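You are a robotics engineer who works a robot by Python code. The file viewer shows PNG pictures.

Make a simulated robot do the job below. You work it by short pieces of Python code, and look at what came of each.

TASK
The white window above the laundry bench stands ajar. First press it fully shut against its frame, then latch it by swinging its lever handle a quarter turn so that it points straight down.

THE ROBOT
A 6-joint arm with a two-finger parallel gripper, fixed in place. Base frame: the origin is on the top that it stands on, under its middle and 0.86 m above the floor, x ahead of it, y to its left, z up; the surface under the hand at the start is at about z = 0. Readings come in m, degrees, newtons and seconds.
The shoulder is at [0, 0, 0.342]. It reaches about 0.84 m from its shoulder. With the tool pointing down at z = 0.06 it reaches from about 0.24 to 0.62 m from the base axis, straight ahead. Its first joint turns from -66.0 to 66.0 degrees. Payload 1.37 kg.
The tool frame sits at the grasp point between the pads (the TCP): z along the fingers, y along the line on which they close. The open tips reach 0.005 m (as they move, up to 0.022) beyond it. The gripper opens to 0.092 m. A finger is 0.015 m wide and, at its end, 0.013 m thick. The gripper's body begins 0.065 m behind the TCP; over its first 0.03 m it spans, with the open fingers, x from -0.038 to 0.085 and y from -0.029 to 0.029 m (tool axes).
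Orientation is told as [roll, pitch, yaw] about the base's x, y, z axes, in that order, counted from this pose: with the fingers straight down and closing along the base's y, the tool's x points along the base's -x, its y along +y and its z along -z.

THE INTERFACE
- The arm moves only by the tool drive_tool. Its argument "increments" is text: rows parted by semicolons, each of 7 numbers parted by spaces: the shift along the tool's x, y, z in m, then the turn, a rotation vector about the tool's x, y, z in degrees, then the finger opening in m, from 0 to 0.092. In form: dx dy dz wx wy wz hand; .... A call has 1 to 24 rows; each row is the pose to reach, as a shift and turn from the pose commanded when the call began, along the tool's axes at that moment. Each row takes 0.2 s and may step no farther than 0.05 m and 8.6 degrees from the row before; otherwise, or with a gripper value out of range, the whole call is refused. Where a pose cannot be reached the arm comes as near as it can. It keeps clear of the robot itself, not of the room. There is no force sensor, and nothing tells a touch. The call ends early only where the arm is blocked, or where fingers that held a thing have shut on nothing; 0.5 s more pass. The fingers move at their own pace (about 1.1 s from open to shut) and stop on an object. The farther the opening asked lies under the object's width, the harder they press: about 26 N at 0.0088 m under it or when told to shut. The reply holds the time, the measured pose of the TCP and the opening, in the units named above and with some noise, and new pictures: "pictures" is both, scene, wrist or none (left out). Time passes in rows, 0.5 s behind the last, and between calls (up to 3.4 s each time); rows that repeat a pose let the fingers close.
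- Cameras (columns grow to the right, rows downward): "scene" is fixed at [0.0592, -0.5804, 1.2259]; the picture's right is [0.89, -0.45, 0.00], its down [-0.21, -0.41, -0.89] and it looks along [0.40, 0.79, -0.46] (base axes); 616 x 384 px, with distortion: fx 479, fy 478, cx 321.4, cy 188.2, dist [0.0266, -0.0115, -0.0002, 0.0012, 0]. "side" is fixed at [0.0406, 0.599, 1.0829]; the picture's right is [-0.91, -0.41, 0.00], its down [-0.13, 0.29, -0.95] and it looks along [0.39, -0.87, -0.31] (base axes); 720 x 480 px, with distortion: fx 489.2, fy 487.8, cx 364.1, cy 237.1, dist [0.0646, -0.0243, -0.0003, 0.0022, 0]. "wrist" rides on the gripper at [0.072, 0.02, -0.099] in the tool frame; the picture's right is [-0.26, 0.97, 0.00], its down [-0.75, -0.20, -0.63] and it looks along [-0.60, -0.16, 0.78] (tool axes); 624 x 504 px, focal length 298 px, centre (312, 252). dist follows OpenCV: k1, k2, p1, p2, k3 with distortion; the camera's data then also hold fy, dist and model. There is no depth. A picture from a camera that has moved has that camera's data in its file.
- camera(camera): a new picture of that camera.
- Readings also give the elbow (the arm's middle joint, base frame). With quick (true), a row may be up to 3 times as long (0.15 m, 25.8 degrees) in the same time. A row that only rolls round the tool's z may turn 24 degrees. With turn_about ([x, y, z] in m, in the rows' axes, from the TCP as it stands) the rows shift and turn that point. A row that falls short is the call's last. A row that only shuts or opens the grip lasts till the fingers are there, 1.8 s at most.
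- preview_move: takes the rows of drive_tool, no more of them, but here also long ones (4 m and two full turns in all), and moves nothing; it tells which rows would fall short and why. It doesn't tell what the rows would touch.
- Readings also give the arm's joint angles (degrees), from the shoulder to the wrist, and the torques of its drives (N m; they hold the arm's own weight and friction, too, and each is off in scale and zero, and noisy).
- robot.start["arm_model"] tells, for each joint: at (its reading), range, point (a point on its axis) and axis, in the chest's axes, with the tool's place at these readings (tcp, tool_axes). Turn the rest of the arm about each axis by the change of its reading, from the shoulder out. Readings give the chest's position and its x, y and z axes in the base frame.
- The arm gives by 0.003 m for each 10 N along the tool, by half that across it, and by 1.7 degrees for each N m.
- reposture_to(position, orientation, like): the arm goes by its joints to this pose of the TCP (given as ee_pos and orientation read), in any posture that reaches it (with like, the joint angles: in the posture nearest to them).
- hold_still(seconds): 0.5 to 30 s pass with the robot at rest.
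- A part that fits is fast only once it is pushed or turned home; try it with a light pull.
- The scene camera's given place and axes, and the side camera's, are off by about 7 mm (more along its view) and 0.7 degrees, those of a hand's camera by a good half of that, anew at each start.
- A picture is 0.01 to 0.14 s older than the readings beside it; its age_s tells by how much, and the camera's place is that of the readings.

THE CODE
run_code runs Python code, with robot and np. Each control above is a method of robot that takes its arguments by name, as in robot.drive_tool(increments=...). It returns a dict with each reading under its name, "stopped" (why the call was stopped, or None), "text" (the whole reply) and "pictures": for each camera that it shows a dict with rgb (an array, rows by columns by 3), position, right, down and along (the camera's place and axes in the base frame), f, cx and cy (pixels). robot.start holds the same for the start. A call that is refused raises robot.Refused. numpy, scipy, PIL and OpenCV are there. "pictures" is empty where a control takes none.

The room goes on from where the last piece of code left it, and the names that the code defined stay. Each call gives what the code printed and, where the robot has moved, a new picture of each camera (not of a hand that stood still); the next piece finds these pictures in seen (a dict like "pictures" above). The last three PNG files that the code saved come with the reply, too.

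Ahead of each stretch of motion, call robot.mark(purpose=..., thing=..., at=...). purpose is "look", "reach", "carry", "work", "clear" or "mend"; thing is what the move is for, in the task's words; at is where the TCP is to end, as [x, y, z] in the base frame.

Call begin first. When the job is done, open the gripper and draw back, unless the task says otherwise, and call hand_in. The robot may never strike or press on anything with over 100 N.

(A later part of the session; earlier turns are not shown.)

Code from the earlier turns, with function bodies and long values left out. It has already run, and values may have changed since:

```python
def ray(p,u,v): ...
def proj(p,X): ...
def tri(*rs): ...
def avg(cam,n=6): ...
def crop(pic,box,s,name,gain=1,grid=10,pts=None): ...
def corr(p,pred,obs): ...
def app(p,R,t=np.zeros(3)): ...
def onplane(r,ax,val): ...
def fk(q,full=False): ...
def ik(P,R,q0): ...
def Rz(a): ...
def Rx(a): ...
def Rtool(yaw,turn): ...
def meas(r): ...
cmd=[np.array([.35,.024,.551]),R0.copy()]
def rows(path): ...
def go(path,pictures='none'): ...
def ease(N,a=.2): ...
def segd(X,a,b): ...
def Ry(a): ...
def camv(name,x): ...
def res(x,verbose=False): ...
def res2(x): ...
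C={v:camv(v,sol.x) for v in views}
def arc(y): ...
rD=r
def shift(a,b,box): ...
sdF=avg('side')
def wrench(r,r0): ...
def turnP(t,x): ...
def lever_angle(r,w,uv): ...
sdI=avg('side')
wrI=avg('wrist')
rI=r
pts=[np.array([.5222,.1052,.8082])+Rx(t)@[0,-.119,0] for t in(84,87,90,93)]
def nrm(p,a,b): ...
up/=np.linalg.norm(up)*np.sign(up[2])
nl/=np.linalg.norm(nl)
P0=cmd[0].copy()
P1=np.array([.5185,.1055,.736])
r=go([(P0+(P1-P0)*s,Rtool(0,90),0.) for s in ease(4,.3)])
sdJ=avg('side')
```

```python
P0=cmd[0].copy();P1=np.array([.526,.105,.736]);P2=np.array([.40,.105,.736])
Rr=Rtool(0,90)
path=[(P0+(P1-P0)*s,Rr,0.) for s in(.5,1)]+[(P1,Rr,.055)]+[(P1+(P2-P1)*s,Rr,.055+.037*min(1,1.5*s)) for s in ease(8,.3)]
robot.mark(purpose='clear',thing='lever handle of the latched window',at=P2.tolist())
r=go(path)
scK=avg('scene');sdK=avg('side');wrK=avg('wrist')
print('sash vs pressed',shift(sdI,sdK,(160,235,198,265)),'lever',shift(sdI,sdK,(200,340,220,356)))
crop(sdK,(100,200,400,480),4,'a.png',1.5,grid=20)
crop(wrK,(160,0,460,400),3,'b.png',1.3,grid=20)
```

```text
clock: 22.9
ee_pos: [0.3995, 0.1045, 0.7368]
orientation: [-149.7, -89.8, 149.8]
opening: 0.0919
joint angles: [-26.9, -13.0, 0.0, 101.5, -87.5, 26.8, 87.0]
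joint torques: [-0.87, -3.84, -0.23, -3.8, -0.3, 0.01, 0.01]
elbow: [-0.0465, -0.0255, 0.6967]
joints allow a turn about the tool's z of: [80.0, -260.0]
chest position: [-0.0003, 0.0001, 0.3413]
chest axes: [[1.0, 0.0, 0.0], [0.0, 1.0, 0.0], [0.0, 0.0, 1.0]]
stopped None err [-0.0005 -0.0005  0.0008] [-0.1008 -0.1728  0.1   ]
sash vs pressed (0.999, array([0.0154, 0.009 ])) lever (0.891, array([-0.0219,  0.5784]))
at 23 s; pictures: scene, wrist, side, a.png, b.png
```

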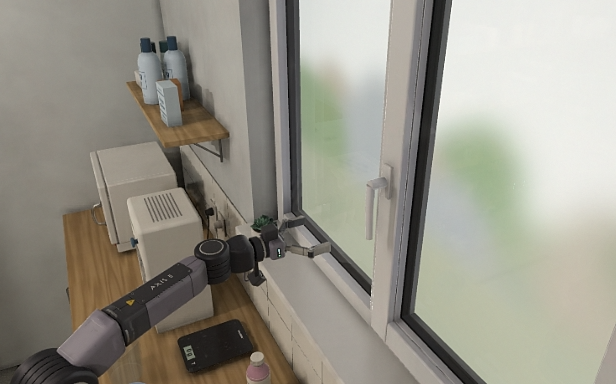

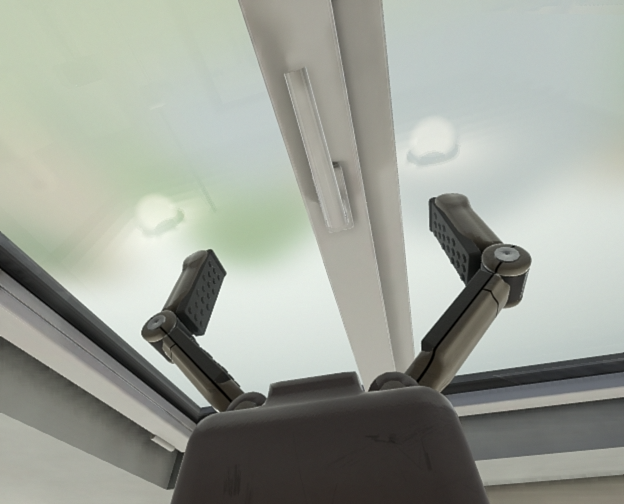

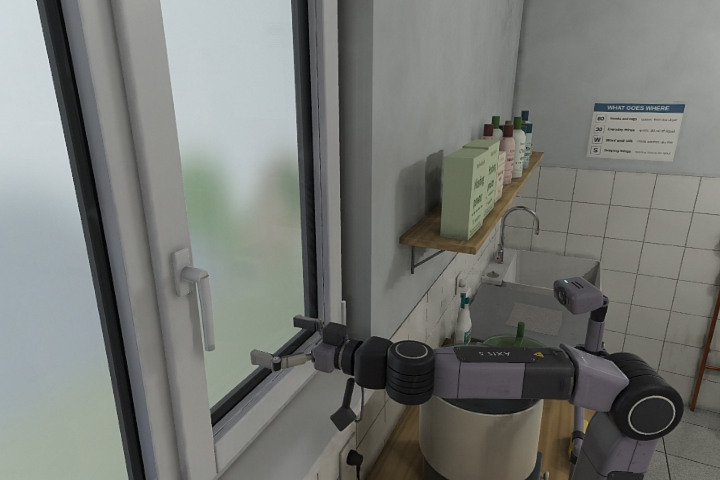

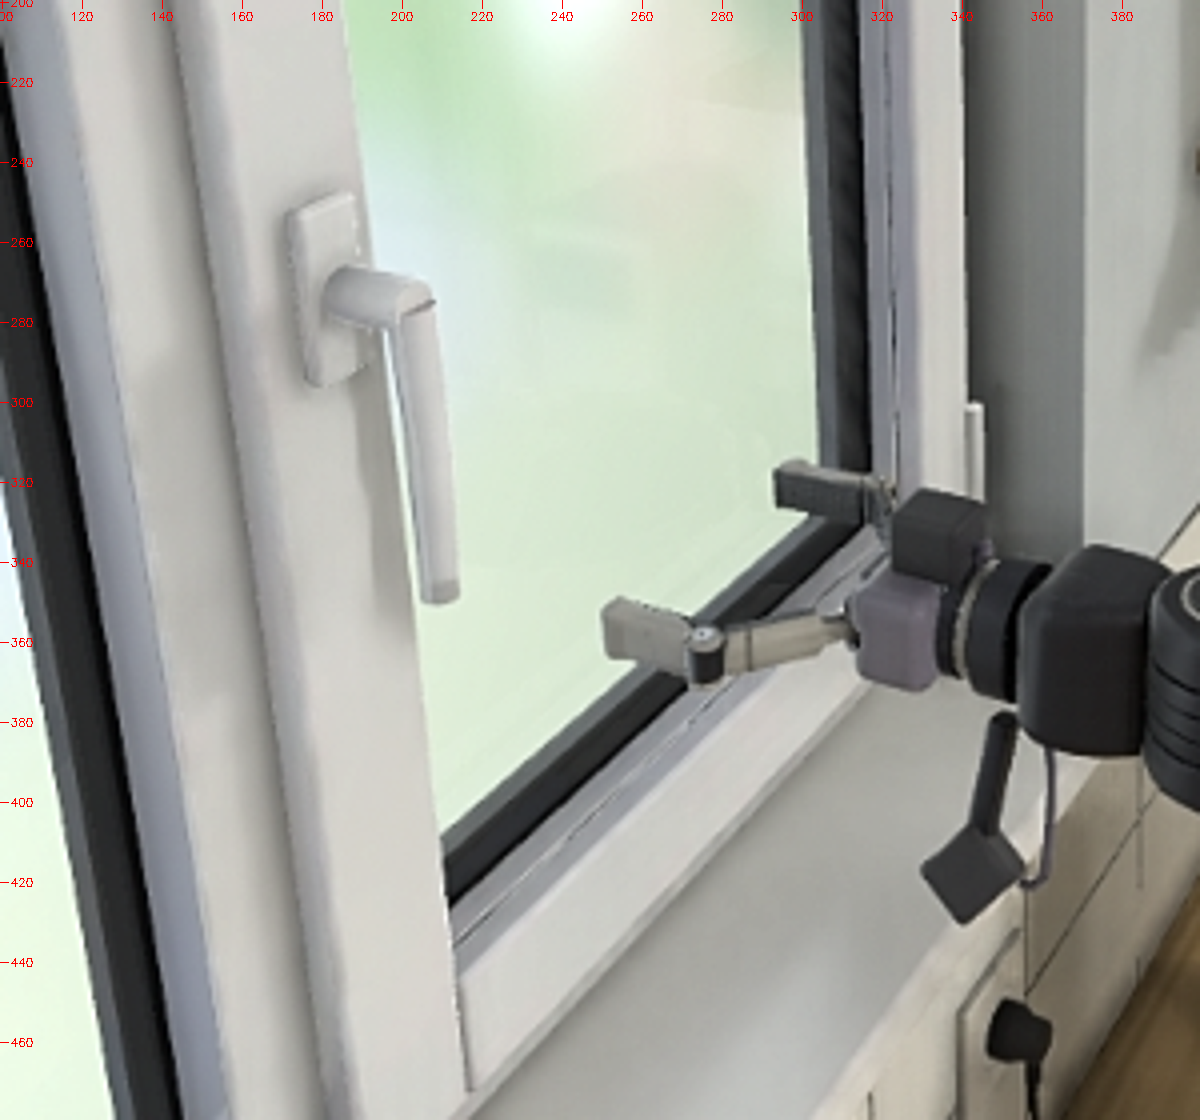

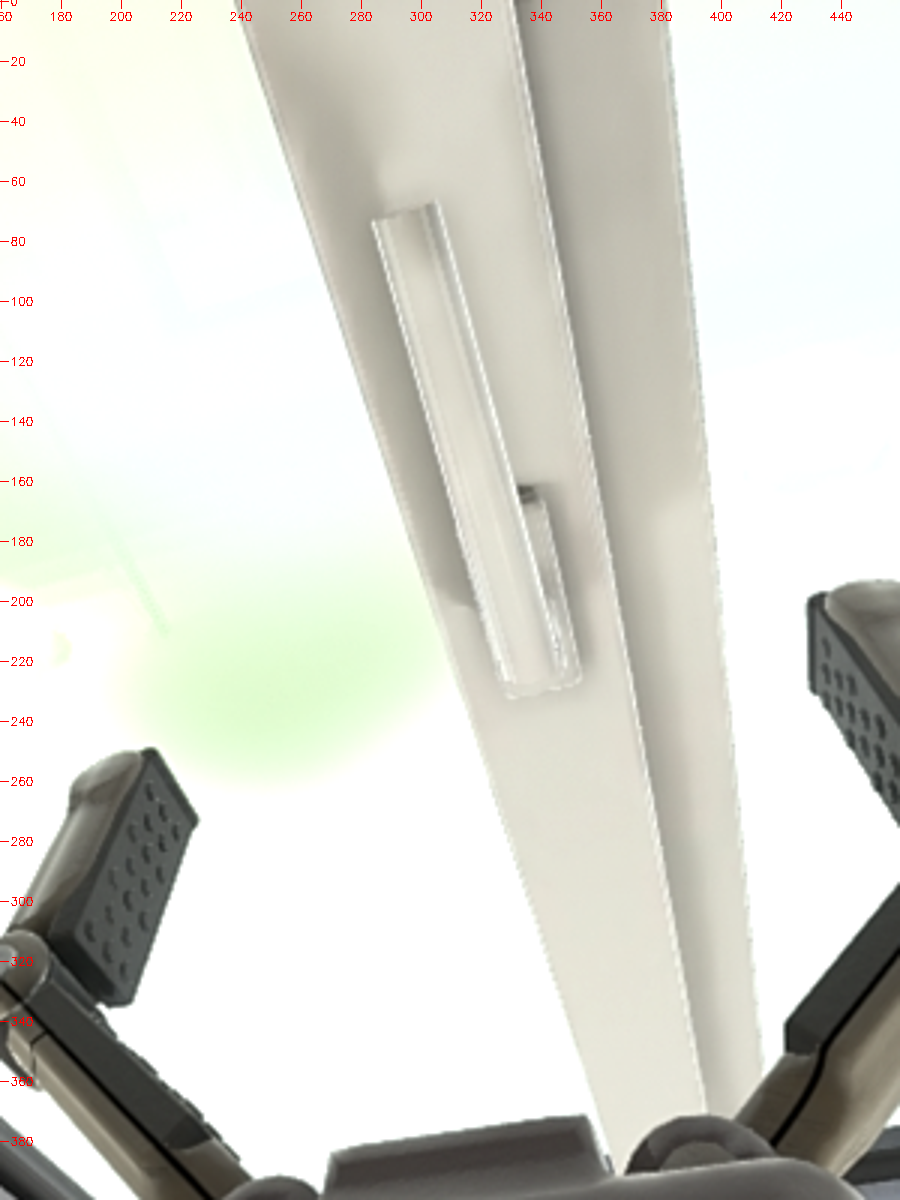

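```python
c=lambda x,y:(160+x/3-.5,y/3-.5)
up=np.cross(nrm(wrK,c(235,0),c(600,1150)),nrm(wrK,c(516,0),c(705,1110)));up/=np.linalg.norm(up)*np.sign(up[2])
nl=nrm(wrK,c(372,222),c(504,685))+nrm(wrK,c(440,203),c(560,672));nl/=np.linalg.norm(nl)
print('off vertical',np.degrees(np.arcsin(nl@up)))
```

```text
off vertical 0.8683280527968861
at 23 s; pictures: none, as the robot has not moved
```

Request:
hand_in()

```text
Handed in.
```

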